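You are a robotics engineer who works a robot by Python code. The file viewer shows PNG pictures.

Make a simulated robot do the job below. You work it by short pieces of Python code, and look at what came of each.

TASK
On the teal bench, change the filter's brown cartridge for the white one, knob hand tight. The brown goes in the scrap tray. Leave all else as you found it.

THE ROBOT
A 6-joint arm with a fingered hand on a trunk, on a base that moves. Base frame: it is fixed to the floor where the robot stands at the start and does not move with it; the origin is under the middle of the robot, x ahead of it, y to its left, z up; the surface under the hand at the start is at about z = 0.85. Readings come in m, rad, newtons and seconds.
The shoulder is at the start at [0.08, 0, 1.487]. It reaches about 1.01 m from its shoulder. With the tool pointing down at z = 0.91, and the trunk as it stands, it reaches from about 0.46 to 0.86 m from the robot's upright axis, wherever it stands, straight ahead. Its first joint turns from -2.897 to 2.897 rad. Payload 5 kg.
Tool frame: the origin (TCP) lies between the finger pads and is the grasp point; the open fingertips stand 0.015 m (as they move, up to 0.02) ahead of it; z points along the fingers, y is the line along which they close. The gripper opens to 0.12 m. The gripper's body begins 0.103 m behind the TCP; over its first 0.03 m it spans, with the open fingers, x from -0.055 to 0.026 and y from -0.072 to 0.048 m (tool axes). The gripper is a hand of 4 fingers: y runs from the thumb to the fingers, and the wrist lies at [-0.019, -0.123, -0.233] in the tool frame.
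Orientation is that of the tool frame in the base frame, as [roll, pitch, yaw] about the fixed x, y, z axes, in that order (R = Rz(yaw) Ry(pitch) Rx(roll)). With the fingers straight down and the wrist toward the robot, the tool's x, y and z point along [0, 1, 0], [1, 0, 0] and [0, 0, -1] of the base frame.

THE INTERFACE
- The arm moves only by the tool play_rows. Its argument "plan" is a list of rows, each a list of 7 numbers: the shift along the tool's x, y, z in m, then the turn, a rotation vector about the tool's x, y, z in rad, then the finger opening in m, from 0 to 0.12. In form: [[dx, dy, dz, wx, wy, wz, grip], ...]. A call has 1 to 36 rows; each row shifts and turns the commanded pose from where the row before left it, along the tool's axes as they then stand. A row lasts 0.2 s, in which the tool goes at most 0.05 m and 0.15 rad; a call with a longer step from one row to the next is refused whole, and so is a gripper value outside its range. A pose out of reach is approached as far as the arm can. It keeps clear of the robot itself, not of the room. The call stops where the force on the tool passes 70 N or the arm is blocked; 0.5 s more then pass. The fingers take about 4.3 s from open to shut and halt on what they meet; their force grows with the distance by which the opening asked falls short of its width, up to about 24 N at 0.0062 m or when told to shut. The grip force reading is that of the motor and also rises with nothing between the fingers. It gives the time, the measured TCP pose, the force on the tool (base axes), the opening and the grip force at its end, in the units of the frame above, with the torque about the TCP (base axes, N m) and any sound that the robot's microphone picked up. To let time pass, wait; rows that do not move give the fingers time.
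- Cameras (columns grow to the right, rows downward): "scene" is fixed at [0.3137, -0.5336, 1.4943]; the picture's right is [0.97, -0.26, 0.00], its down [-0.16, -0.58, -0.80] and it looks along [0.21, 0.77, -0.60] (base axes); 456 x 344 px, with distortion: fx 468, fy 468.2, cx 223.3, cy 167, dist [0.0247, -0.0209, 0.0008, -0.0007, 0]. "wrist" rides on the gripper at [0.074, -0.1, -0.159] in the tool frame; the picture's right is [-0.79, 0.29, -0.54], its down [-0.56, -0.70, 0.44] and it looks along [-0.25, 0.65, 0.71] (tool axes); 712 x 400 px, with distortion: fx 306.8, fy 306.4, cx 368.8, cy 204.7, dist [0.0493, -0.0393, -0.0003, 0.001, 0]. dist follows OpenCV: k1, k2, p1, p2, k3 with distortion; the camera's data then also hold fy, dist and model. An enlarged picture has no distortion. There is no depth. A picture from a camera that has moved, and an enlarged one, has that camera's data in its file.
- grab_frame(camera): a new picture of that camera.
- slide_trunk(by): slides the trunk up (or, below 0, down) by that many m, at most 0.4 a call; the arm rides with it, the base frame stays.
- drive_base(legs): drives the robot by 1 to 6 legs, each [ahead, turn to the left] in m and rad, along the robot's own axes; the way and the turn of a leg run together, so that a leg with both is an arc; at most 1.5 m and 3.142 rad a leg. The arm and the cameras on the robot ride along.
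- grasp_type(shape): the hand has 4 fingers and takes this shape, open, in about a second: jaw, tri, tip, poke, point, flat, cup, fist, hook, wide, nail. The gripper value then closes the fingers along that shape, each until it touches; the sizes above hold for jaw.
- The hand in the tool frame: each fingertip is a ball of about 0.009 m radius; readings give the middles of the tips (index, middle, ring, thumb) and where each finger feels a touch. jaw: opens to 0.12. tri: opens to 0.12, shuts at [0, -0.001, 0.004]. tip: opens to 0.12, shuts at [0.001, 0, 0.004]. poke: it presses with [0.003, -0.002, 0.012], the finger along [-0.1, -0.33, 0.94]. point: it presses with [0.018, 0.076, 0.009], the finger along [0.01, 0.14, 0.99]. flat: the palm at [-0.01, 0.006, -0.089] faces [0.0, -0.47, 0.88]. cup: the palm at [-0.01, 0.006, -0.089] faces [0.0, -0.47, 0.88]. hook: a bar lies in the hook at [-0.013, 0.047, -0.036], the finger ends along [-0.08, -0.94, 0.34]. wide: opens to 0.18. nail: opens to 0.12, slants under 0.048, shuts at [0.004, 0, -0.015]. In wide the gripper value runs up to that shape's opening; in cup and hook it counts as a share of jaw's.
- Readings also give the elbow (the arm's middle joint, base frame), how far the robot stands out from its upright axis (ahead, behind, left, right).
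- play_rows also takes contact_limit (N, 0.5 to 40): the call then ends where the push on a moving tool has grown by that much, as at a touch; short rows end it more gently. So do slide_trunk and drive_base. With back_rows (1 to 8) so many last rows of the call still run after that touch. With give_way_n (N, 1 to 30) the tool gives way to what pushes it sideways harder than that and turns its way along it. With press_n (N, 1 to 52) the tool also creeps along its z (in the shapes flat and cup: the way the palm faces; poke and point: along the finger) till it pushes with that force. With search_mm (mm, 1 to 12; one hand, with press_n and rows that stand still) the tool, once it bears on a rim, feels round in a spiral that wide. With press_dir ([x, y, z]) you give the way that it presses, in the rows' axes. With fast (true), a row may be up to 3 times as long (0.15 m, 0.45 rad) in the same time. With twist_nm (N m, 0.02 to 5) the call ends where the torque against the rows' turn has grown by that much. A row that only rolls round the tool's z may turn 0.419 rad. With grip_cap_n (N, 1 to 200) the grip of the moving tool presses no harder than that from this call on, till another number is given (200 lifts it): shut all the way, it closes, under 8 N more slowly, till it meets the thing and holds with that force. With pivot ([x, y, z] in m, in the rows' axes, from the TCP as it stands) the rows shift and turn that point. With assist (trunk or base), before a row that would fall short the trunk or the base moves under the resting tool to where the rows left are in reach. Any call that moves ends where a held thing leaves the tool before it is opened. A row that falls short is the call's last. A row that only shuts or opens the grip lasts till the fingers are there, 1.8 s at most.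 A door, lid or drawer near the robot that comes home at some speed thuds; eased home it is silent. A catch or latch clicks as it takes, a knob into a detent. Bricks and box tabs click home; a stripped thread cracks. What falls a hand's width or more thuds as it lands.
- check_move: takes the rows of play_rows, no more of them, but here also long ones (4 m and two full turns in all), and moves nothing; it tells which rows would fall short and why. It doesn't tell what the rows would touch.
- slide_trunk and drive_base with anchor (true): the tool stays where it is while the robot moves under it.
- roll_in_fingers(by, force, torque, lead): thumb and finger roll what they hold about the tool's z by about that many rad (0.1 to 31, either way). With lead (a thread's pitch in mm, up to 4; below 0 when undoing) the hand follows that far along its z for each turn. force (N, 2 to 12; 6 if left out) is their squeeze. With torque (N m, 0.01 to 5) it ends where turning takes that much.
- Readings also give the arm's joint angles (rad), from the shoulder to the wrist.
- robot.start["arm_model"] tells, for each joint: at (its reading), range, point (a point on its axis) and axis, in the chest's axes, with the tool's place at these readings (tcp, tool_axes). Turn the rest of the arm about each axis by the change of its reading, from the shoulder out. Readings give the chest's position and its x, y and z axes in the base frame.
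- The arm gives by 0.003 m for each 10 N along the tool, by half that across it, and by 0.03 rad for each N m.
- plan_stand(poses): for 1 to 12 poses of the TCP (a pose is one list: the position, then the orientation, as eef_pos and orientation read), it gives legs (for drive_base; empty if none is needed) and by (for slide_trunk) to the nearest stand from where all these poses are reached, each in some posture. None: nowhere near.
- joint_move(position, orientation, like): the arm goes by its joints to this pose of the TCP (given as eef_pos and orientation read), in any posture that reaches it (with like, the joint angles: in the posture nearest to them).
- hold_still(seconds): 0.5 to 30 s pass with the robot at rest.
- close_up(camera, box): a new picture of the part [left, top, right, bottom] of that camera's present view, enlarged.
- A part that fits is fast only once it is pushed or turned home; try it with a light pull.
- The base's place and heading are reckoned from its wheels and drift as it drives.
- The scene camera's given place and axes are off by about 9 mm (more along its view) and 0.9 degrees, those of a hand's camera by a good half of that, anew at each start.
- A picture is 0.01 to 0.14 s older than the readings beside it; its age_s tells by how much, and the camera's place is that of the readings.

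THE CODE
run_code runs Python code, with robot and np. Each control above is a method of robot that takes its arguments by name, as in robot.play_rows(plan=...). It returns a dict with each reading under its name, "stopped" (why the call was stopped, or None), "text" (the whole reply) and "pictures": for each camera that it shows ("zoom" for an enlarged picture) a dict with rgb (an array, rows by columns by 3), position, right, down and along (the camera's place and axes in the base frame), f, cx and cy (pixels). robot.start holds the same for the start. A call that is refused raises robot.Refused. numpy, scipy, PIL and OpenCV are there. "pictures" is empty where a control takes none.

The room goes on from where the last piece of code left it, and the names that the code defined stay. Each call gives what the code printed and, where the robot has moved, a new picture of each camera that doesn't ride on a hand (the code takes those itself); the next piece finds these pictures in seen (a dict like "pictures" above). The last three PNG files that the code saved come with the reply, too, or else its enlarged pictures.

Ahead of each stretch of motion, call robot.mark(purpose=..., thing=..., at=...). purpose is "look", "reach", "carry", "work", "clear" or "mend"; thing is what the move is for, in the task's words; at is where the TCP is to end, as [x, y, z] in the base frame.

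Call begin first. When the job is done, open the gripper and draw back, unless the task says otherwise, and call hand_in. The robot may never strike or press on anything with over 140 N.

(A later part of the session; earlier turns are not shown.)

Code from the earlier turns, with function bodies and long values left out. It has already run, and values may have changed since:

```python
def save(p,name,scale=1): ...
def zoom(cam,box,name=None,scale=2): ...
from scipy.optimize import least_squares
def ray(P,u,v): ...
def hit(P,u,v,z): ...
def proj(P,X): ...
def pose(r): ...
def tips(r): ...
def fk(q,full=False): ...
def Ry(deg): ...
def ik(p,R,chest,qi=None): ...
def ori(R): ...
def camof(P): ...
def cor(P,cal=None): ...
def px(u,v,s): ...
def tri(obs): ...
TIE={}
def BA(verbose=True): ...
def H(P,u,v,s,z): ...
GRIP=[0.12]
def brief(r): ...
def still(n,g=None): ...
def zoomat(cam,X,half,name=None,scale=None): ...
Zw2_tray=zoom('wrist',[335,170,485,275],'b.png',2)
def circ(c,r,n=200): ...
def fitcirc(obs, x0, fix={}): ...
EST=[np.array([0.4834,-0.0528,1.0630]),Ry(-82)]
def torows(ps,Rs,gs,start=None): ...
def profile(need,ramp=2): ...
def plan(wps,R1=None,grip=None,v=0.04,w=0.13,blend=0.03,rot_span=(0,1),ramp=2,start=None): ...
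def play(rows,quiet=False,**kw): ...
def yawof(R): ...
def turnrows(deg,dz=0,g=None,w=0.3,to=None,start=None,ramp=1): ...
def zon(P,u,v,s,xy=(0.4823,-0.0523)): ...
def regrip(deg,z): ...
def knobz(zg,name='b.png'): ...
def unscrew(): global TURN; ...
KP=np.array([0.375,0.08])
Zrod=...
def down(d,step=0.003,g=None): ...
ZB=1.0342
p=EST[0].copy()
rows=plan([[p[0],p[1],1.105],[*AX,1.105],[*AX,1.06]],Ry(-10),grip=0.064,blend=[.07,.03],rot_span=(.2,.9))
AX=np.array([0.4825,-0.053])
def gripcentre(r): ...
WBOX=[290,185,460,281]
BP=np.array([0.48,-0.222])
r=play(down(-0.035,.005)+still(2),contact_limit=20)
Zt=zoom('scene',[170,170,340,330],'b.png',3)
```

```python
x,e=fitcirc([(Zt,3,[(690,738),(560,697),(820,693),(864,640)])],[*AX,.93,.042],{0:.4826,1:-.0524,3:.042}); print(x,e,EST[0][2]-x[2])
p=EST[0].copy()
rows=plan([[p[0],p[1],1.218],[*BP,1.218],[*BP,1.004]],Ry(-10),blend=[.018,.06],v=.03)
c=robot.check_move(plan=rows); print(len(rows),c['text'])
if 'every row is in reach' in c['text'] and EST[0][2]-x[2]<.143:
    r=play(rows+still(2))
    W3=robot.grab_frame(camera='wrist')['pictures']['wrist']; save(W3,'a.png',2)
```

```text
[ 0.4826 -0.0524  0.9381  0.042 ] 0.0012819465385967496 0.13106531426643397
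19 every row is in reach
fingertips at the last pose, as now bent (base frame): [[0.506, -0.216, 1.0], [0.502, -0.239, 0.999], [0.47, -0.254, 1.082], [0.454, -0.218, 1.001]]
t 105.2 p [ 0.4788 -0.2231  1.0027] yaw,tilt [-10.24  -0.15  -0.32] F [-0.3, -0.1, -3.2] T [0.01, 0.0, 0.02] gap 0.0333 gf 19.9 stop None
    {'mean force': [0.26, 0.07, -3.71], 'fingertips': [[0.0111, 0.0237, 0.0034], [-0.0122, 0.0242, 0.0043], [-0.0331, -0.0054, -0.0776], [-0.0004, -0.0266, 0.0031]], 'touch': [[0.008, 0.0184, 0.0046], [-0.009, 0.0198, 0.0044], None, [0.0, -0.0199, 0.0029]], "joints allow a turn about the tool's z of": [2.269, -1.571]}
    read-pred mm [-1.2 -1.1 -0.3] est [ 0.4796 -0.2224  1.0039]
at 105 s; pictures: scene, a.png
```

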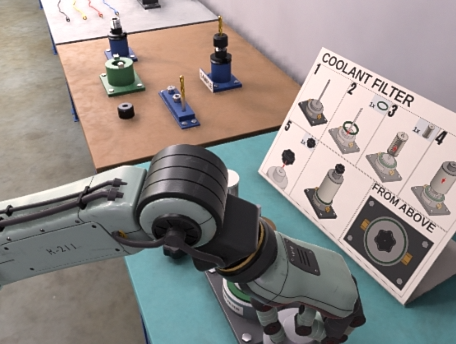

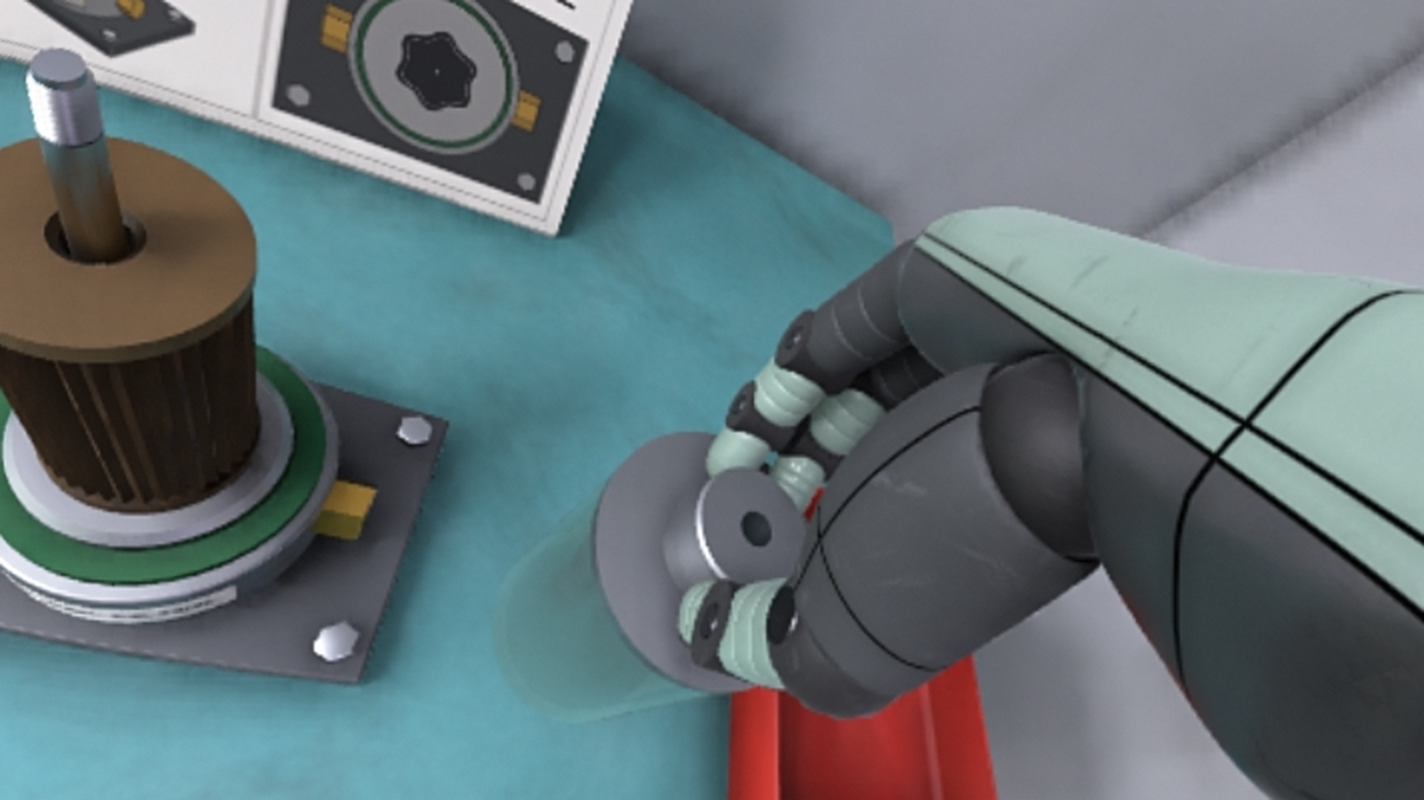

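```python
r=play(down(.012,.004)+down(0.014,.002),contact_limit=4)
W4=robot.grab_frame(camera='wrist')['pictures']['wrist']; save(W4,'a.png',2)
print('base',[H(W3,u,v,2,.852) for u,v in[(730,695),(729,799),(922,685),(938,799)]])
for z in (.885,.895,.905): print(z,[H(W3,u,v,2,z) for u,v in[(779,695),(779,799),(972,658),(997,799)]],[H(Zw2_tray,u,v,2,z) for u,v in[(722,595),(972,292)]])
Zt=zoom('wrist',[340,310,520,400],'b.png')
```

```text
t 107.8 p [ 0.4805 -0.2239  0.9825] yaw,tilt [-10.24  -0.26  -0.34] F [-0.2, -0.7, -1.8] T [-0.02, 0.0, -0.02] gap 0.033 gf 20.0 stop stopped in row 10: the force on the tool changed by as much as was asked; the commanded pose now lies on the row's line, as far along as the tool got
    {'fingertips': [[0.0111, 0.0237, 0.0034], [-0.0122, 0.0242, 0.0043], [-0.0331, -0.0054, -0.0776], [-0.0004, -0.0266, 0.0031]], 'touch': [[0.0078, 0.0196, 0.0042], [-0.0092, 0.0191, 0.0046], None, [0.0005, -0.0201, 0.0032]], "joints allow a turn about the tool's z of": [2.094, -1.571], 'stopped in row 10': "the force on the tool changed by as much as was asked; the commanded pose now lies on the row's line, as far along as the tool got"}
    read-pred mm [ 0.9 -1.5  5.2] est [ 0.4805 -0.2239  0.983 ]
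base [array([ 0.4721, -0.3151,  0.852 ]), array([ 0.4264, -0.3226,  0.852 ]), array([ 0.5131, -0.4584,  0.852 ]), array([ 0.4513, -0.4679,  0.852 ])]
0.885 [array([ 0.4706, -0.3237,  0.885 ]), array([ 0.4276, -0.329 ,  0.885 ]), array([ 0.5282, -0.4688,  0.885 ]), array([ 0.4534, -0.4794,  0.885 ])] [array([ 0.4601, -0.324 ,  0.885 ]), array([ 0.4886, -0.4736,  0.885 ])]
0.895 [array([ 0.4679, -0.3168,  0.895 ]), array([ 0.4265, -0.3218,  0.895 ]), array([ 0.5233, -0.4566,  0.895 ]), array([ 0.4513, -0.4668,  0.895 ])] [array([ 0.4609, -0.3137,  0.895 ]), array([ 0.4886, -0.4594,  0.895 ])]
0.905 [array([ 0.4651, -0.3098,  0.905 ]), array([ 0.4253, -0.3147,  0.905 ]), array([ 0.5185, -0.4443,  0.905 ]), array([ 0.4492, -0.4542,  0.905 ])] [array([ 0.4617, -0.3034,  0.905 ]), array([ 0.4887, -0.4452,  0.905 ])]
at 108 s; pictures: scene, a.png, b.png
```

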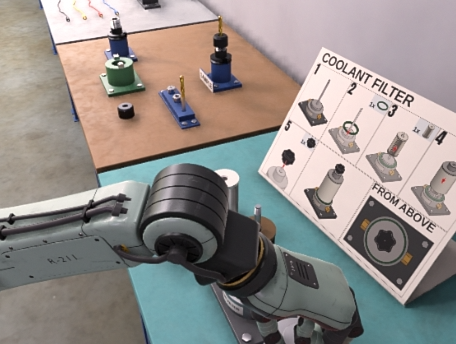

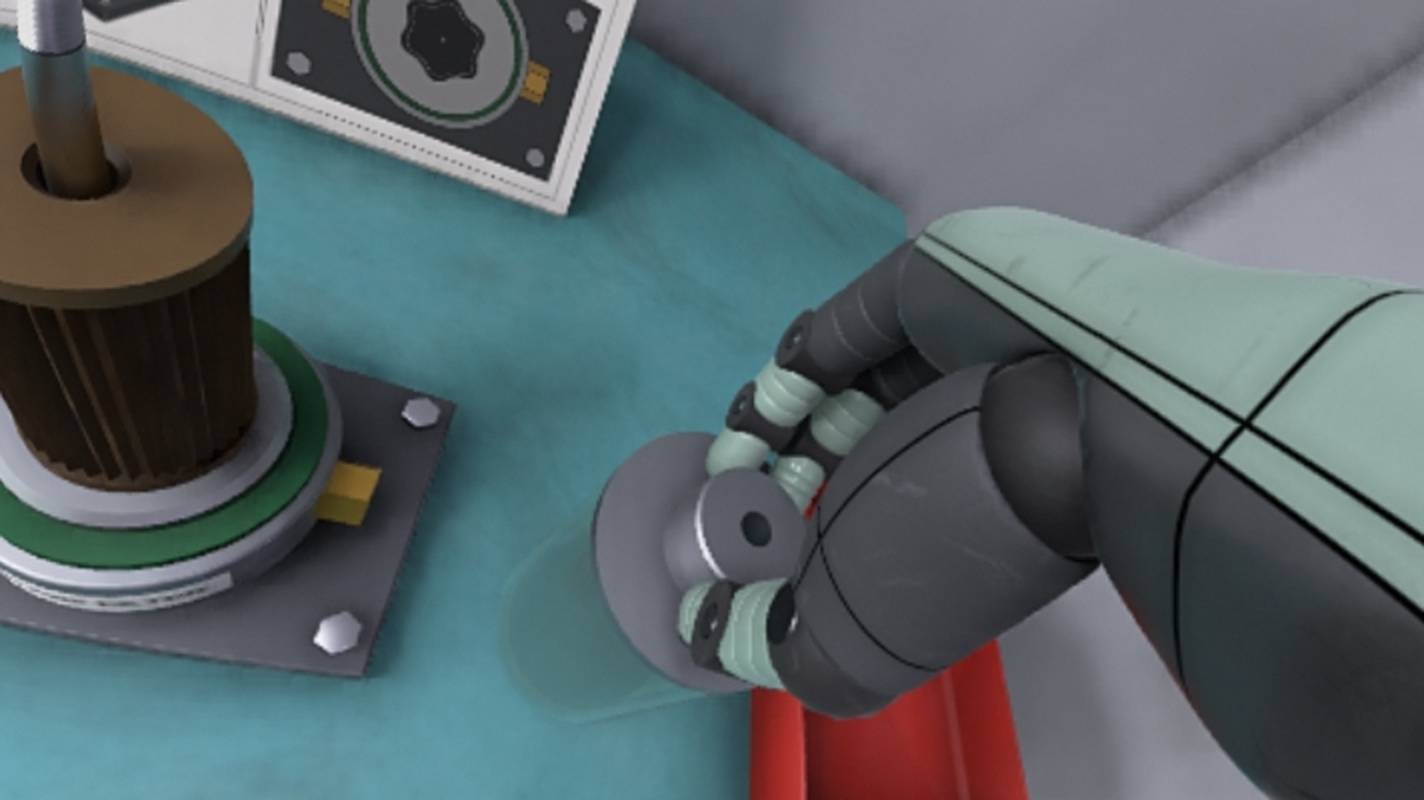

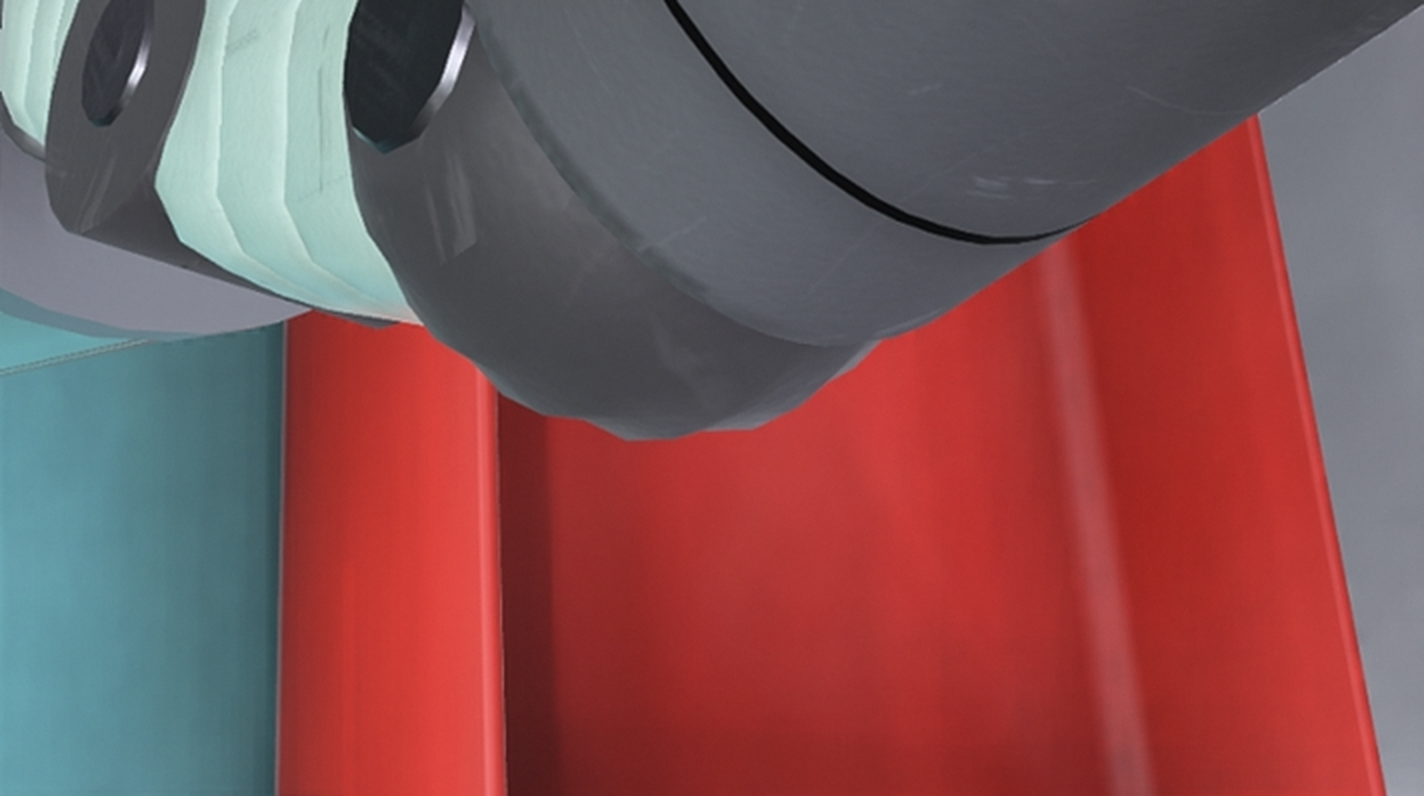

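```python
BPOSE=(np.array([0.48,-0.2232,0.9828]),EST[1].copy())
robot.mark(purpose='clear',thing='filter bowl',at=[*BP,0.983])
r=play(still(1,0.062),quiet=True)
ZB1=zoom('wrist',WBOX)
ZC=0.997; AX=np.array([0.4822,-0.0524])
robot.mark(purpose='reach',thing='brown cartridge',at=[*AX,ZC])
p=EST[0].copy()
rows=plan([[p[0],p[1],1.1],[*AX,1.1],[*AX,ZC]],Ry(-10),grip=0.078,blend=[.06,.03],v=.035)
r=play(rows)
Zt=zoom('wrist',[270,170,480,310],'a.png'); Zt2=zoom('scene',[170,170,340,330],'b.png',3)
```

```text
t 112.5 p [ 0.481  -0.0519  0.9969] yaw,tilt [-9.79  0.36  0.12] F [0.4, -0.6, -0.5] T [-0.01, 0.0, 0.0] gap 0.0757 gf 0.2 stop None
    {'fingertips': [[0.0111, 0.0476, 0.0046], [-0.0114, 0.0479, 0.0045], [-0.0323, -0.0087, -0.066], [-0.0012, -0.0493, 0.0033]], "joints allow a turn about the tool's z of": [1.745, -2.269]}
    read-pred mm [-1.2  0.5 -0.1] est [ 0.4818 -0.0522  0.997 ]
at 113 s; pictures: scene, a.png, b.png
```

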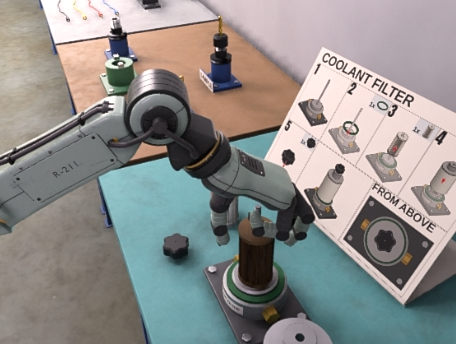

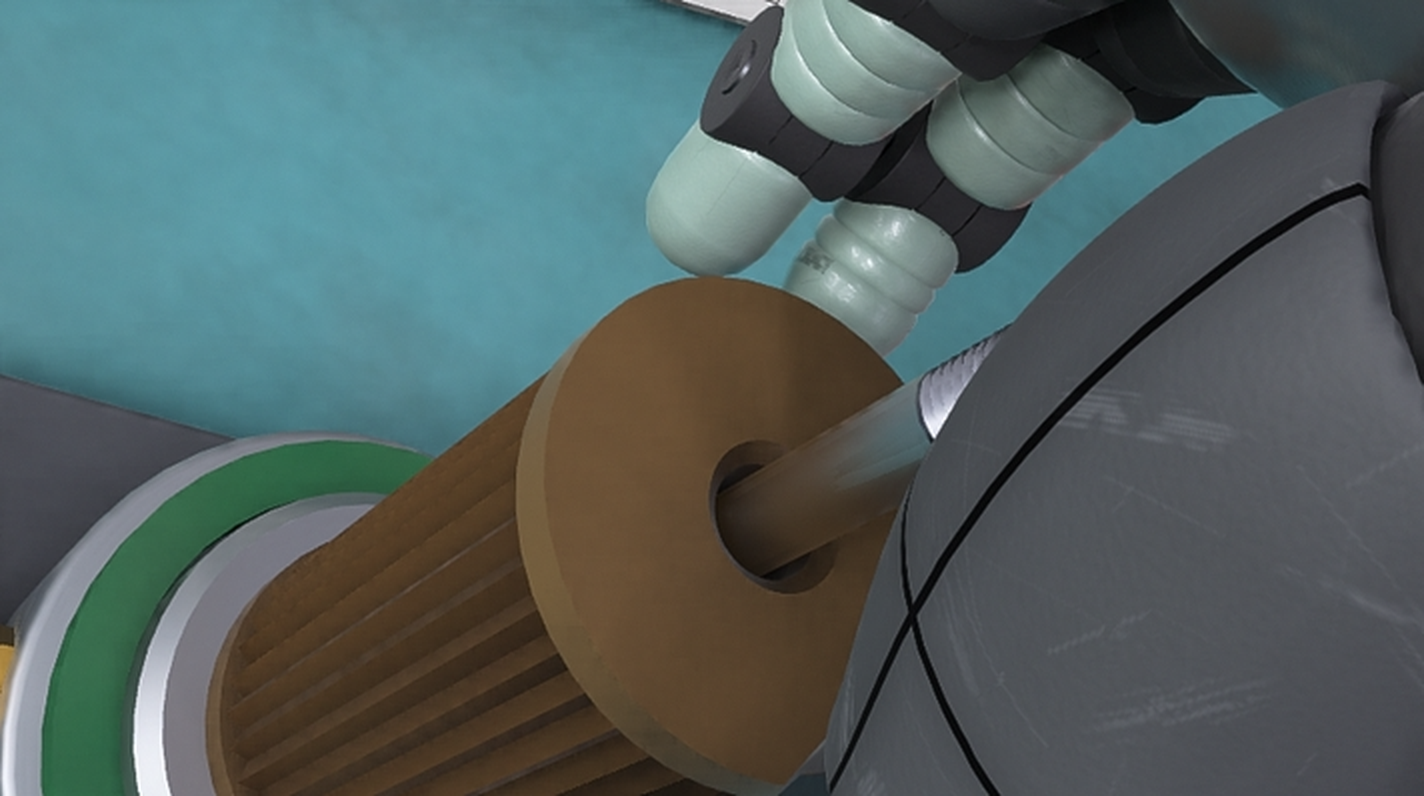

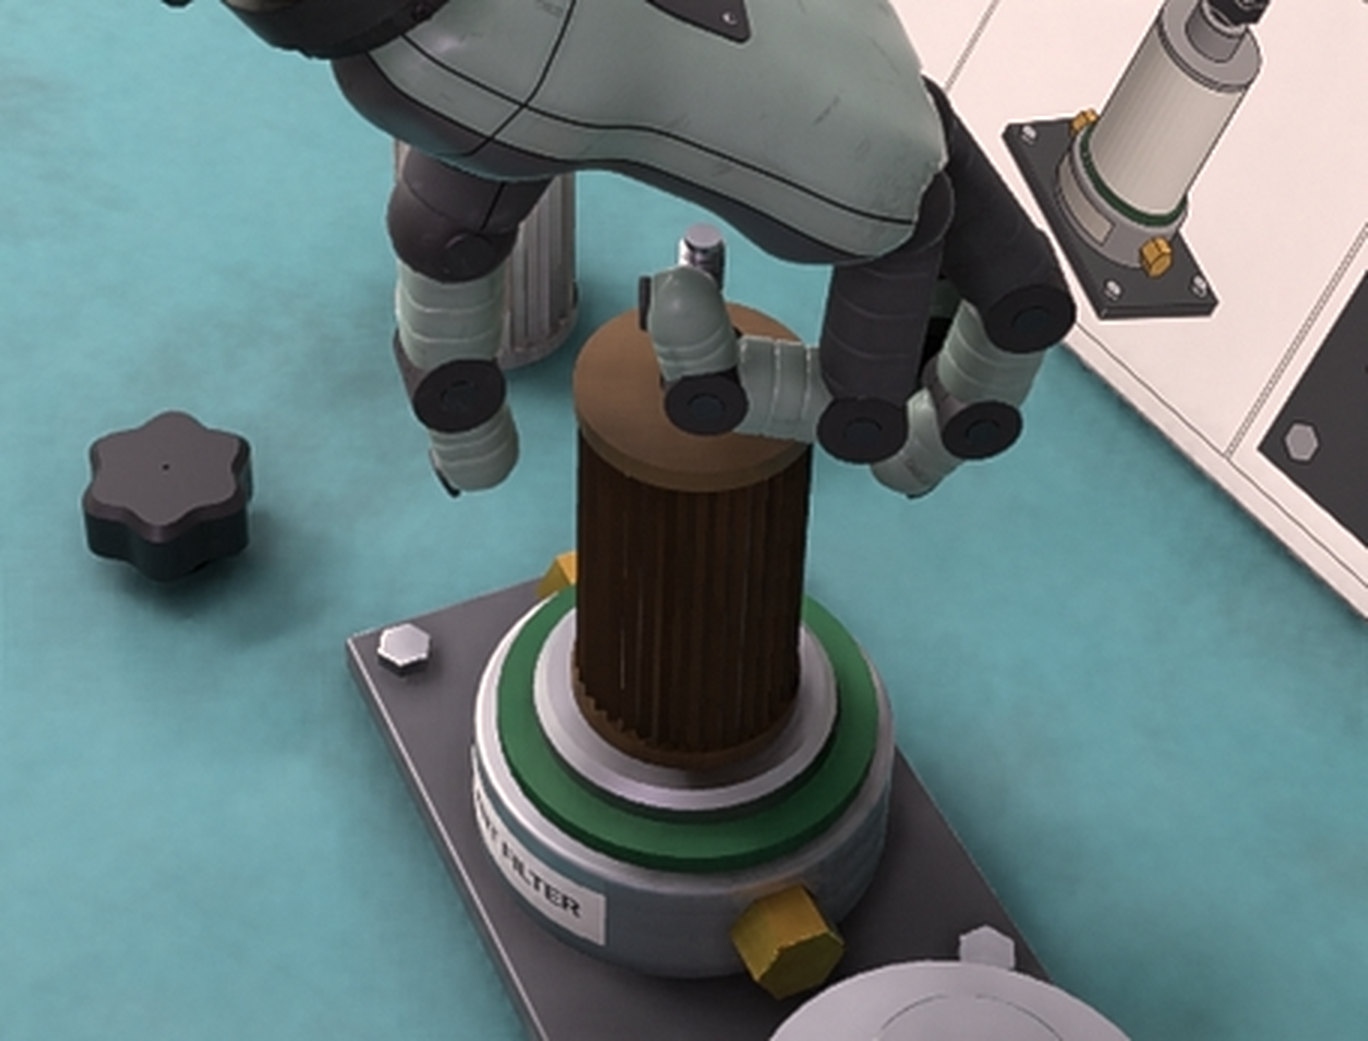

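```python
Zbrown=Zt2; Zbrown_w=Zt
r=play(still(1,0.04)+still(2,0.04),grip_cap_n=14); print(gripcentre(r)); rC=r
CBOX=[270,170,480,310]; ZC0=zoom('wrist',CBOX,'a.png')
TP=np.array([0.485,-0.39])
if r['finger_gap']>.043 and sum(t is not None for t in r['touch'])==3:
    robot.mark(purpose='carry',thing='brown cartridge',at=[*TP,0.943])
    r=play(down(-0.02,.005),contact_limit=12)
    Zt2=zoom('scene',[170,170,340,330],'b.png',3)
```

```text
t 114.3 p [ 0.4812 -0.0519  0.9971] yaw,tilt [-9.79  0.25  0.1 ] F [0.7, -0.2, 0.1] T [0.0, -0.02, 0.02] gap 0.0474 gf 13.8 stop None
    {'mean force': [0.04, 0.01, 0.06], 'fingertips': [[0.0114, 0.0315, 0.0056], [-0.0106, 0.0334, 0.0047], [-0.0333, -0.0068, -0.0756], [0.0001, -0.0334, 0.003]], 'touch': [[0.0087, 0.027, 0.0053], [-0.008, 0.029, 0.004], None, [-0.0001, -0.027, 0.003]], "joints allow a turn about the tool's z of": [1.745, -2.269]}
    read-pred mm [-0.6  0.3  0.1] est [ 0.4816 -0.0521  0.997 ]
(array([-0.0024,  0.0005,  0.034 ]), array([ 0.4813, -0.0543,  0.9971]))
t 115.5 p [ 0.4829 -0.0525  1.0167] yaw,tilt [-9.79  0.25  0.1 ] F [-1.7, 0.2, -1.2] T [0.01, 0.01, -0.01] gap 0.0471 gf 14.0 stop None
    {'fingertips': [[0.0114, 0.0315, 0.0056], [-0.0106, 0.0334, 0.0047], [-0.0331, -0.0045, -0.0776], [0.0001, -0.0334, 0.003]], 'touch': [[0.0083, 0.0265, 0.0048], [-0.0079, 0.028, 0.0045], None, [0.0001, -0.0267, 0.0034]], "joints allow a turn about the tool's z of": [1.571, -2.269]}
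    read-pred mm [ 1.6 -0.4 -0.3] est [ 0.4821 -0.0522  1.0169]
at 115 s; pictures: scene, a.png, b.png
```

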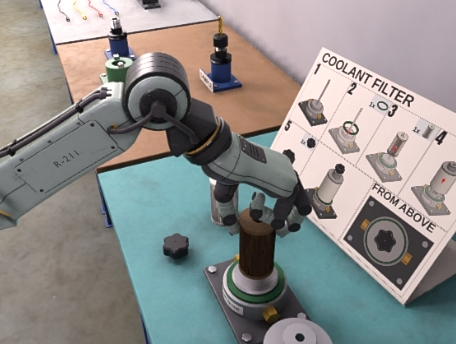

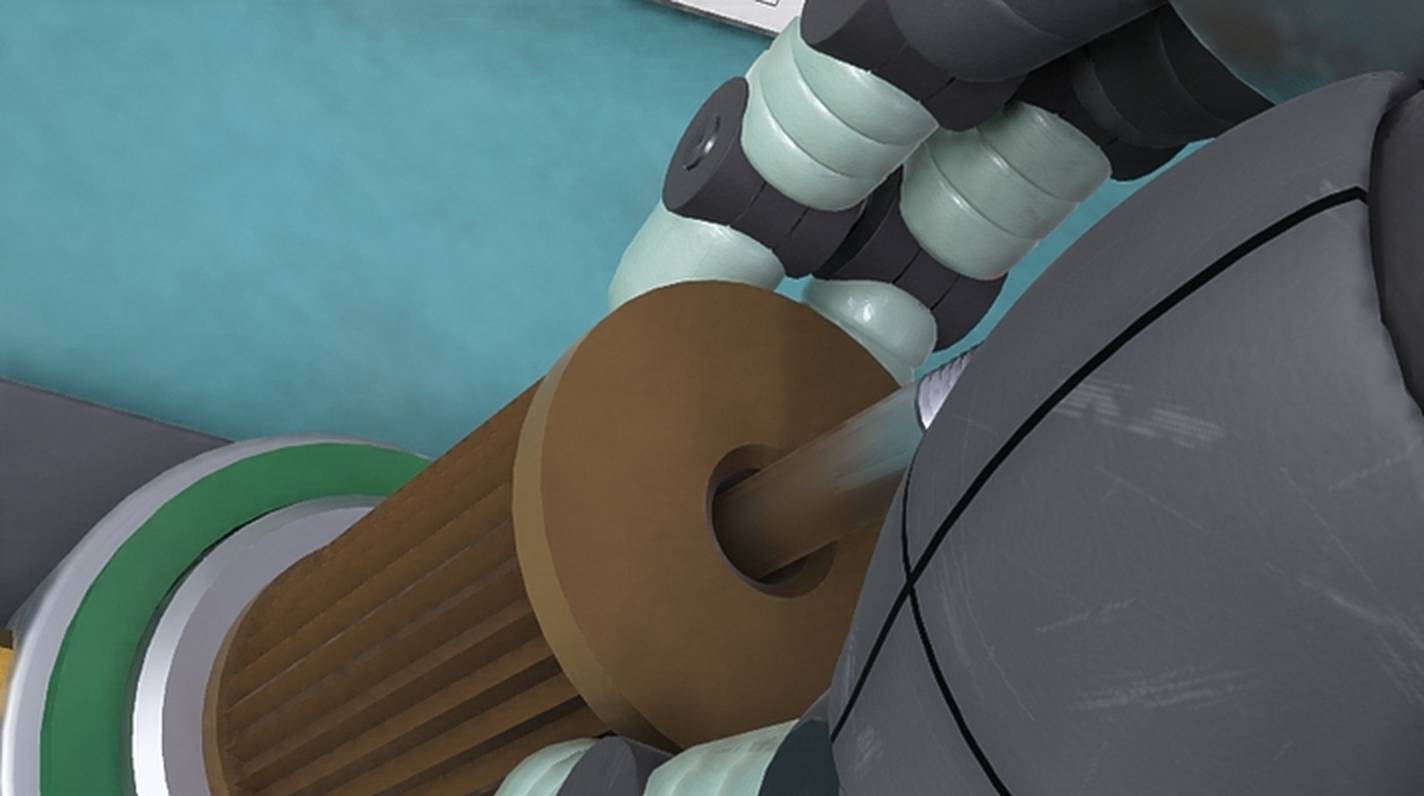

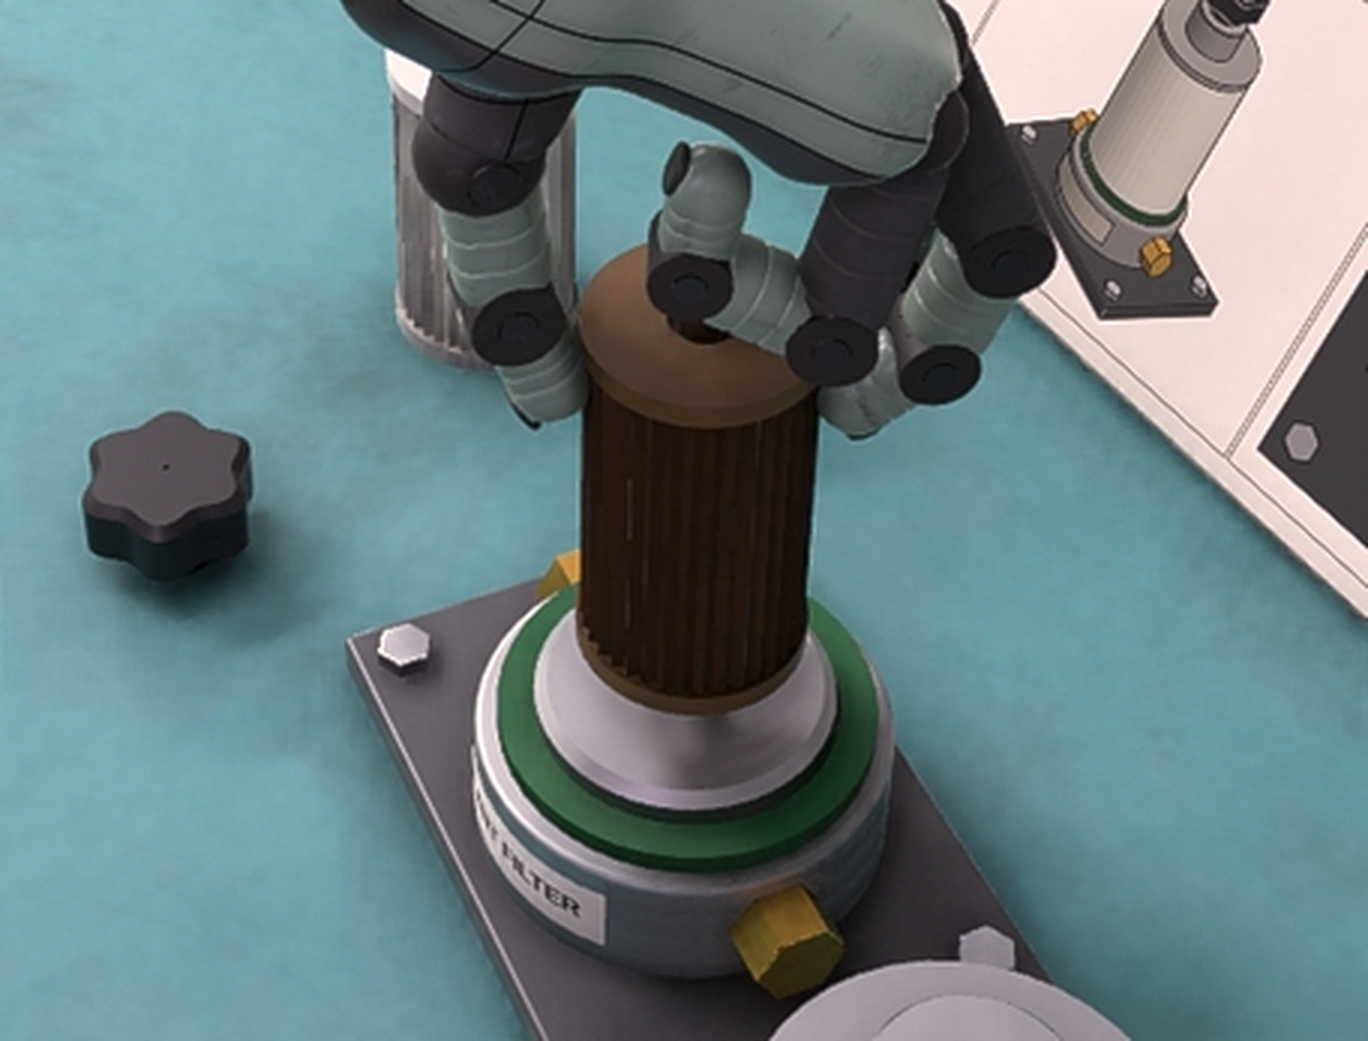

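```python
p=EST[0].copy()
st=(np.array([p[0]-.0004,p[1],1.145]),EST[1].copy())
up=torows([p+(st[0]-p)*k for k in np.cumsum([.5,1,1,1,1,1,1])/6.5],[EST[1]]*7,[GRIP[0]]*7)
rows=up+plan([[p[0],p[1],1.178],[*TP,1.165],[*TP,0.995]],Ry(-28),blend=[.018,.08],v=.04,start=st,rot_span=(.1,.8),ramp=1)
c=robot.check_move(plan=rows); print(len(rows),c['text'])
if 'every row is in reach' in c['text']:
    r=play(rows+still(2))
    W5=robot.grab_frame(camera='wrist')['pictures']['wrist']; save(W5,'a.png',2)
```

```text
21 every row is in reach
fingertips at the last pose, as now bent (base frame): [[0.518, -0.394, 0.989], [0.509, -0.414, 0.989], [0.465, -0.416, 1.072], [0.455, -0.373, 0.991]]
t 120.1 p [ 0.4843 -0.3921  0.9939] yaw,tilt [-27.83   0.13   0.07] F [0.5, -0.4, -1.3] T [0.01, -0.01, -0.02] gap 0.0471 gf 13.5 stop None
    {'mean force': [-0.1, 0.09, -1.5], 'fingertips': [[0.0114, 0.0315, 0.0056], [-0.0106, 0.0334, 0.0047], [-0.0331, -0.0045, -0.0776], [0.0001, -0.0334, 0.003]], 'touch': [[0.0086, 0.0272, 0.0048], [-0.0081, 0.0283, 0.0052], None, [-0.0004, -0.027, 0.0029]], "joints allow a turn about the tool's z of": [1.396, -1.047]}
    read-pred mm [-0.7 -2.1 -1.1] est [ 0.4848 -0.3907  0.9946]
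at 120 s; pictures: scene, a.png
```

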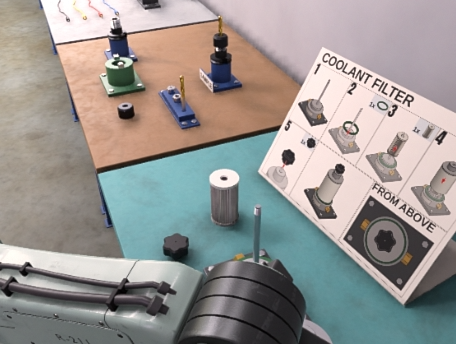

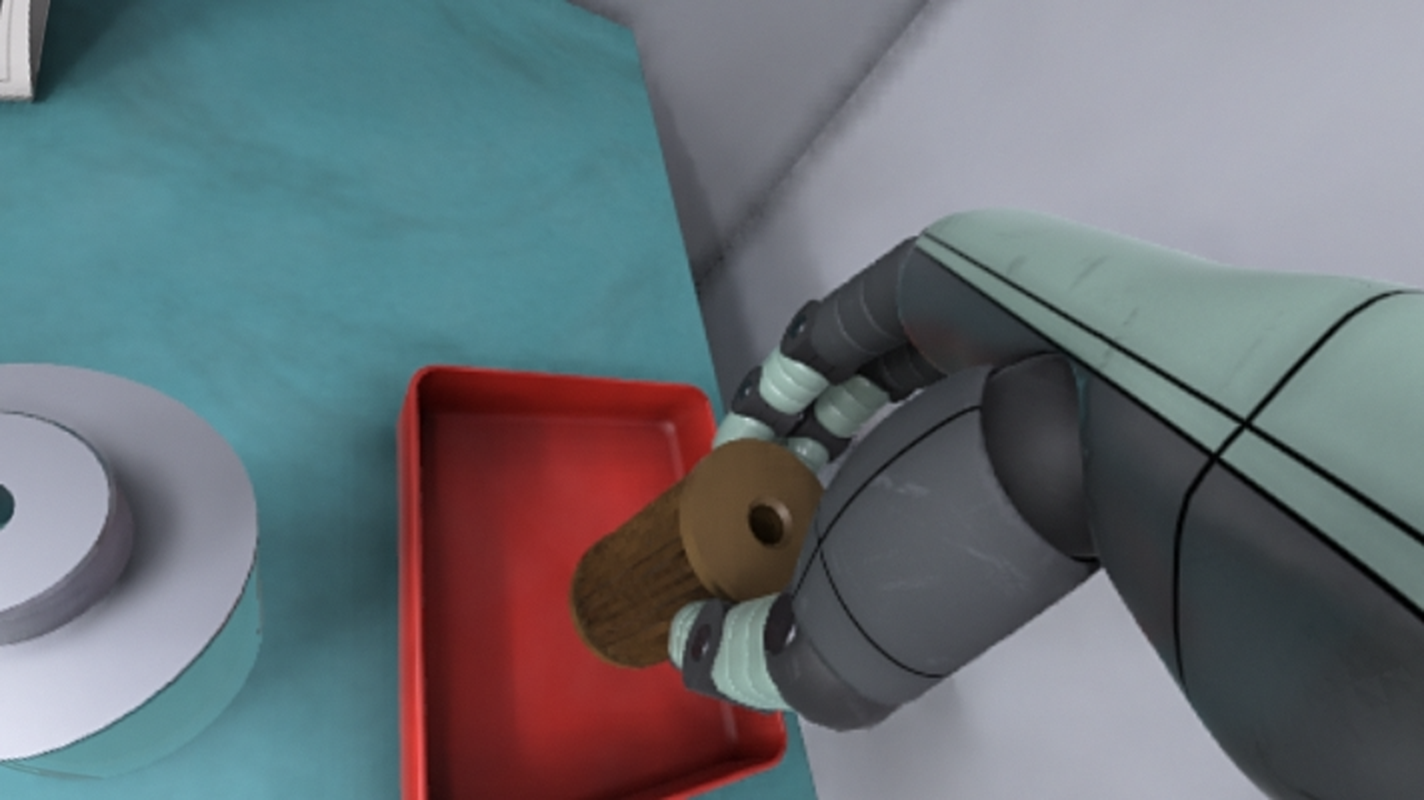

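```python
print([H(W5,u,v,2,.89) for u,v in[(415,367),(708,388),(788,762)]])
r=play(down(.04,.005)+down(0.02,.002),contact_limit=3)
W6=robot.grab_frame(camera='wrist')['pictures']['wrist']; save(W6,'a.png',2)
```

```text
[array([ 0.5883, -0.3024,  0.89  ]), array([ 0.6088, -0.4522,  0.89  ]), array([ 0.4174, -0.4727,  0.89  ])]
t 123.9 p [ 0.4842 -0.3893  0.9417] yaw,tilt [-27.83   0.13   0.07] F [0.2, 0.3, 0.4] T [-0.02, -0.01, -0.02] gap 0.0466 gf 14.0 stop stopped in row 17: the force on the tool changed by as much as was asked; the commanded pose now lies on the row's line, as far along as the tool got
    {'fingertips': [[0.0114, 0.0315, 0.0056], [-0.0106, 0.0334, 0.0047], [-0.0331, -0.0045, -0.0776], [-0.0005, -0.0336, 0.0033]], 'touch': [[0.0083, 0.0276, 0.0045], [-0.0077, 0.0279, 0.004], None, [-0.0003, -0.0273, 0.0035]], "joints allow a turn about the tool's z of": [1.222, -0.873], 'stopped in row 17': "the force on the tool changed by as much as was asked; the commanded pose now lies on the row's line, as far along as the tool got"}
    read-pred mm [-0.6  1.4  7.1] est [ 0.4842 -0.3893  0.9417]
at 124 s; pictures: scene, a.png
```

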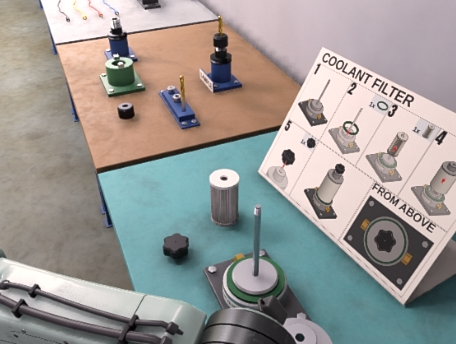

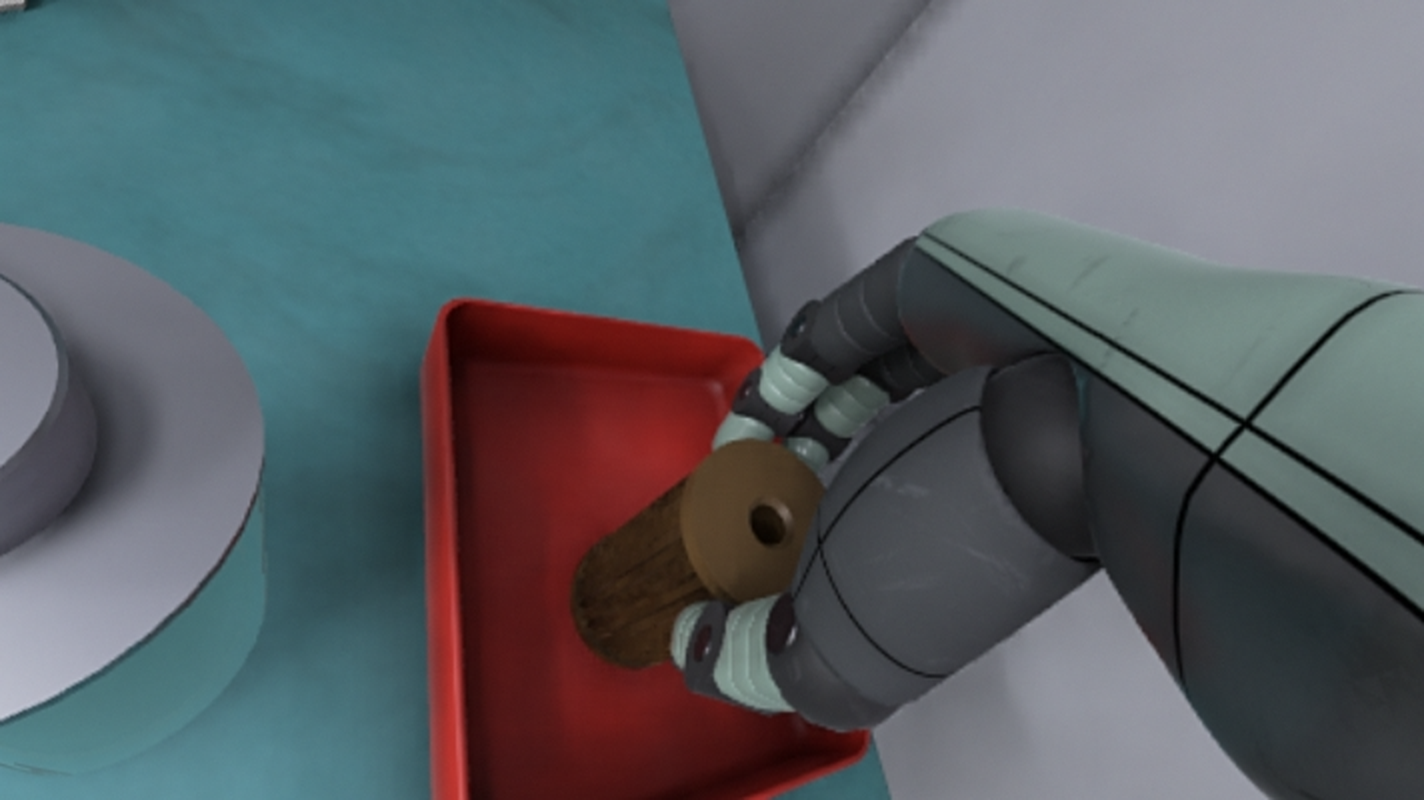

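```python
Zbare=zoom('scene',[190,195,320,325],'c.png',3)
robot.mark(purpose='clear',thing='brown cartridge',at=[*TP,0.942])
r=play(still(1,0.078),quiet=True)
WP=np.array([0.4865,0.1503]); ZW=0.939
robot.mark(purpose='reach',thing='white cartridge',at=[*WP,ZW])
p=EST[0].copy()
rows=plan([[p[0],p[1],1.11],[*WP,1.11],[*WP,ZW]],Ry(-10),grip=0.08,blend=[.08,.08],v=.045,rot_span=(.1,.8))
r=play(rows)
Zt=zoom('wrist',CBOX,'a.png'); Zt2=zoomat('scene',[*WP,.925],60,'b.png')
```

```text
t 130.1 p [0.4871 0.1503 0.9406] yaw,tilt [-10.07  -0.08  -0.07] F [0.6, 0.1, -0.7] T [0.01, -0.05, 0.0] gap 0.0797 gf 0.0 stop None
    {'fingertips': [[0.012, 0.0484, 0.005], [-0.0108, 0.0492, 0.0052], [-0.0332, -0.0089, -0.0664], [0.0001, -0.05, 0.0041]], "joints allow a turn about the tool's z of": [1.571, -2.094]}
    read-pred mm [0.6 0.  1.6] est [0.4867 0.1503 0.9396]
at 130 s; pictures: scene, c.png, a.png, b.png
```

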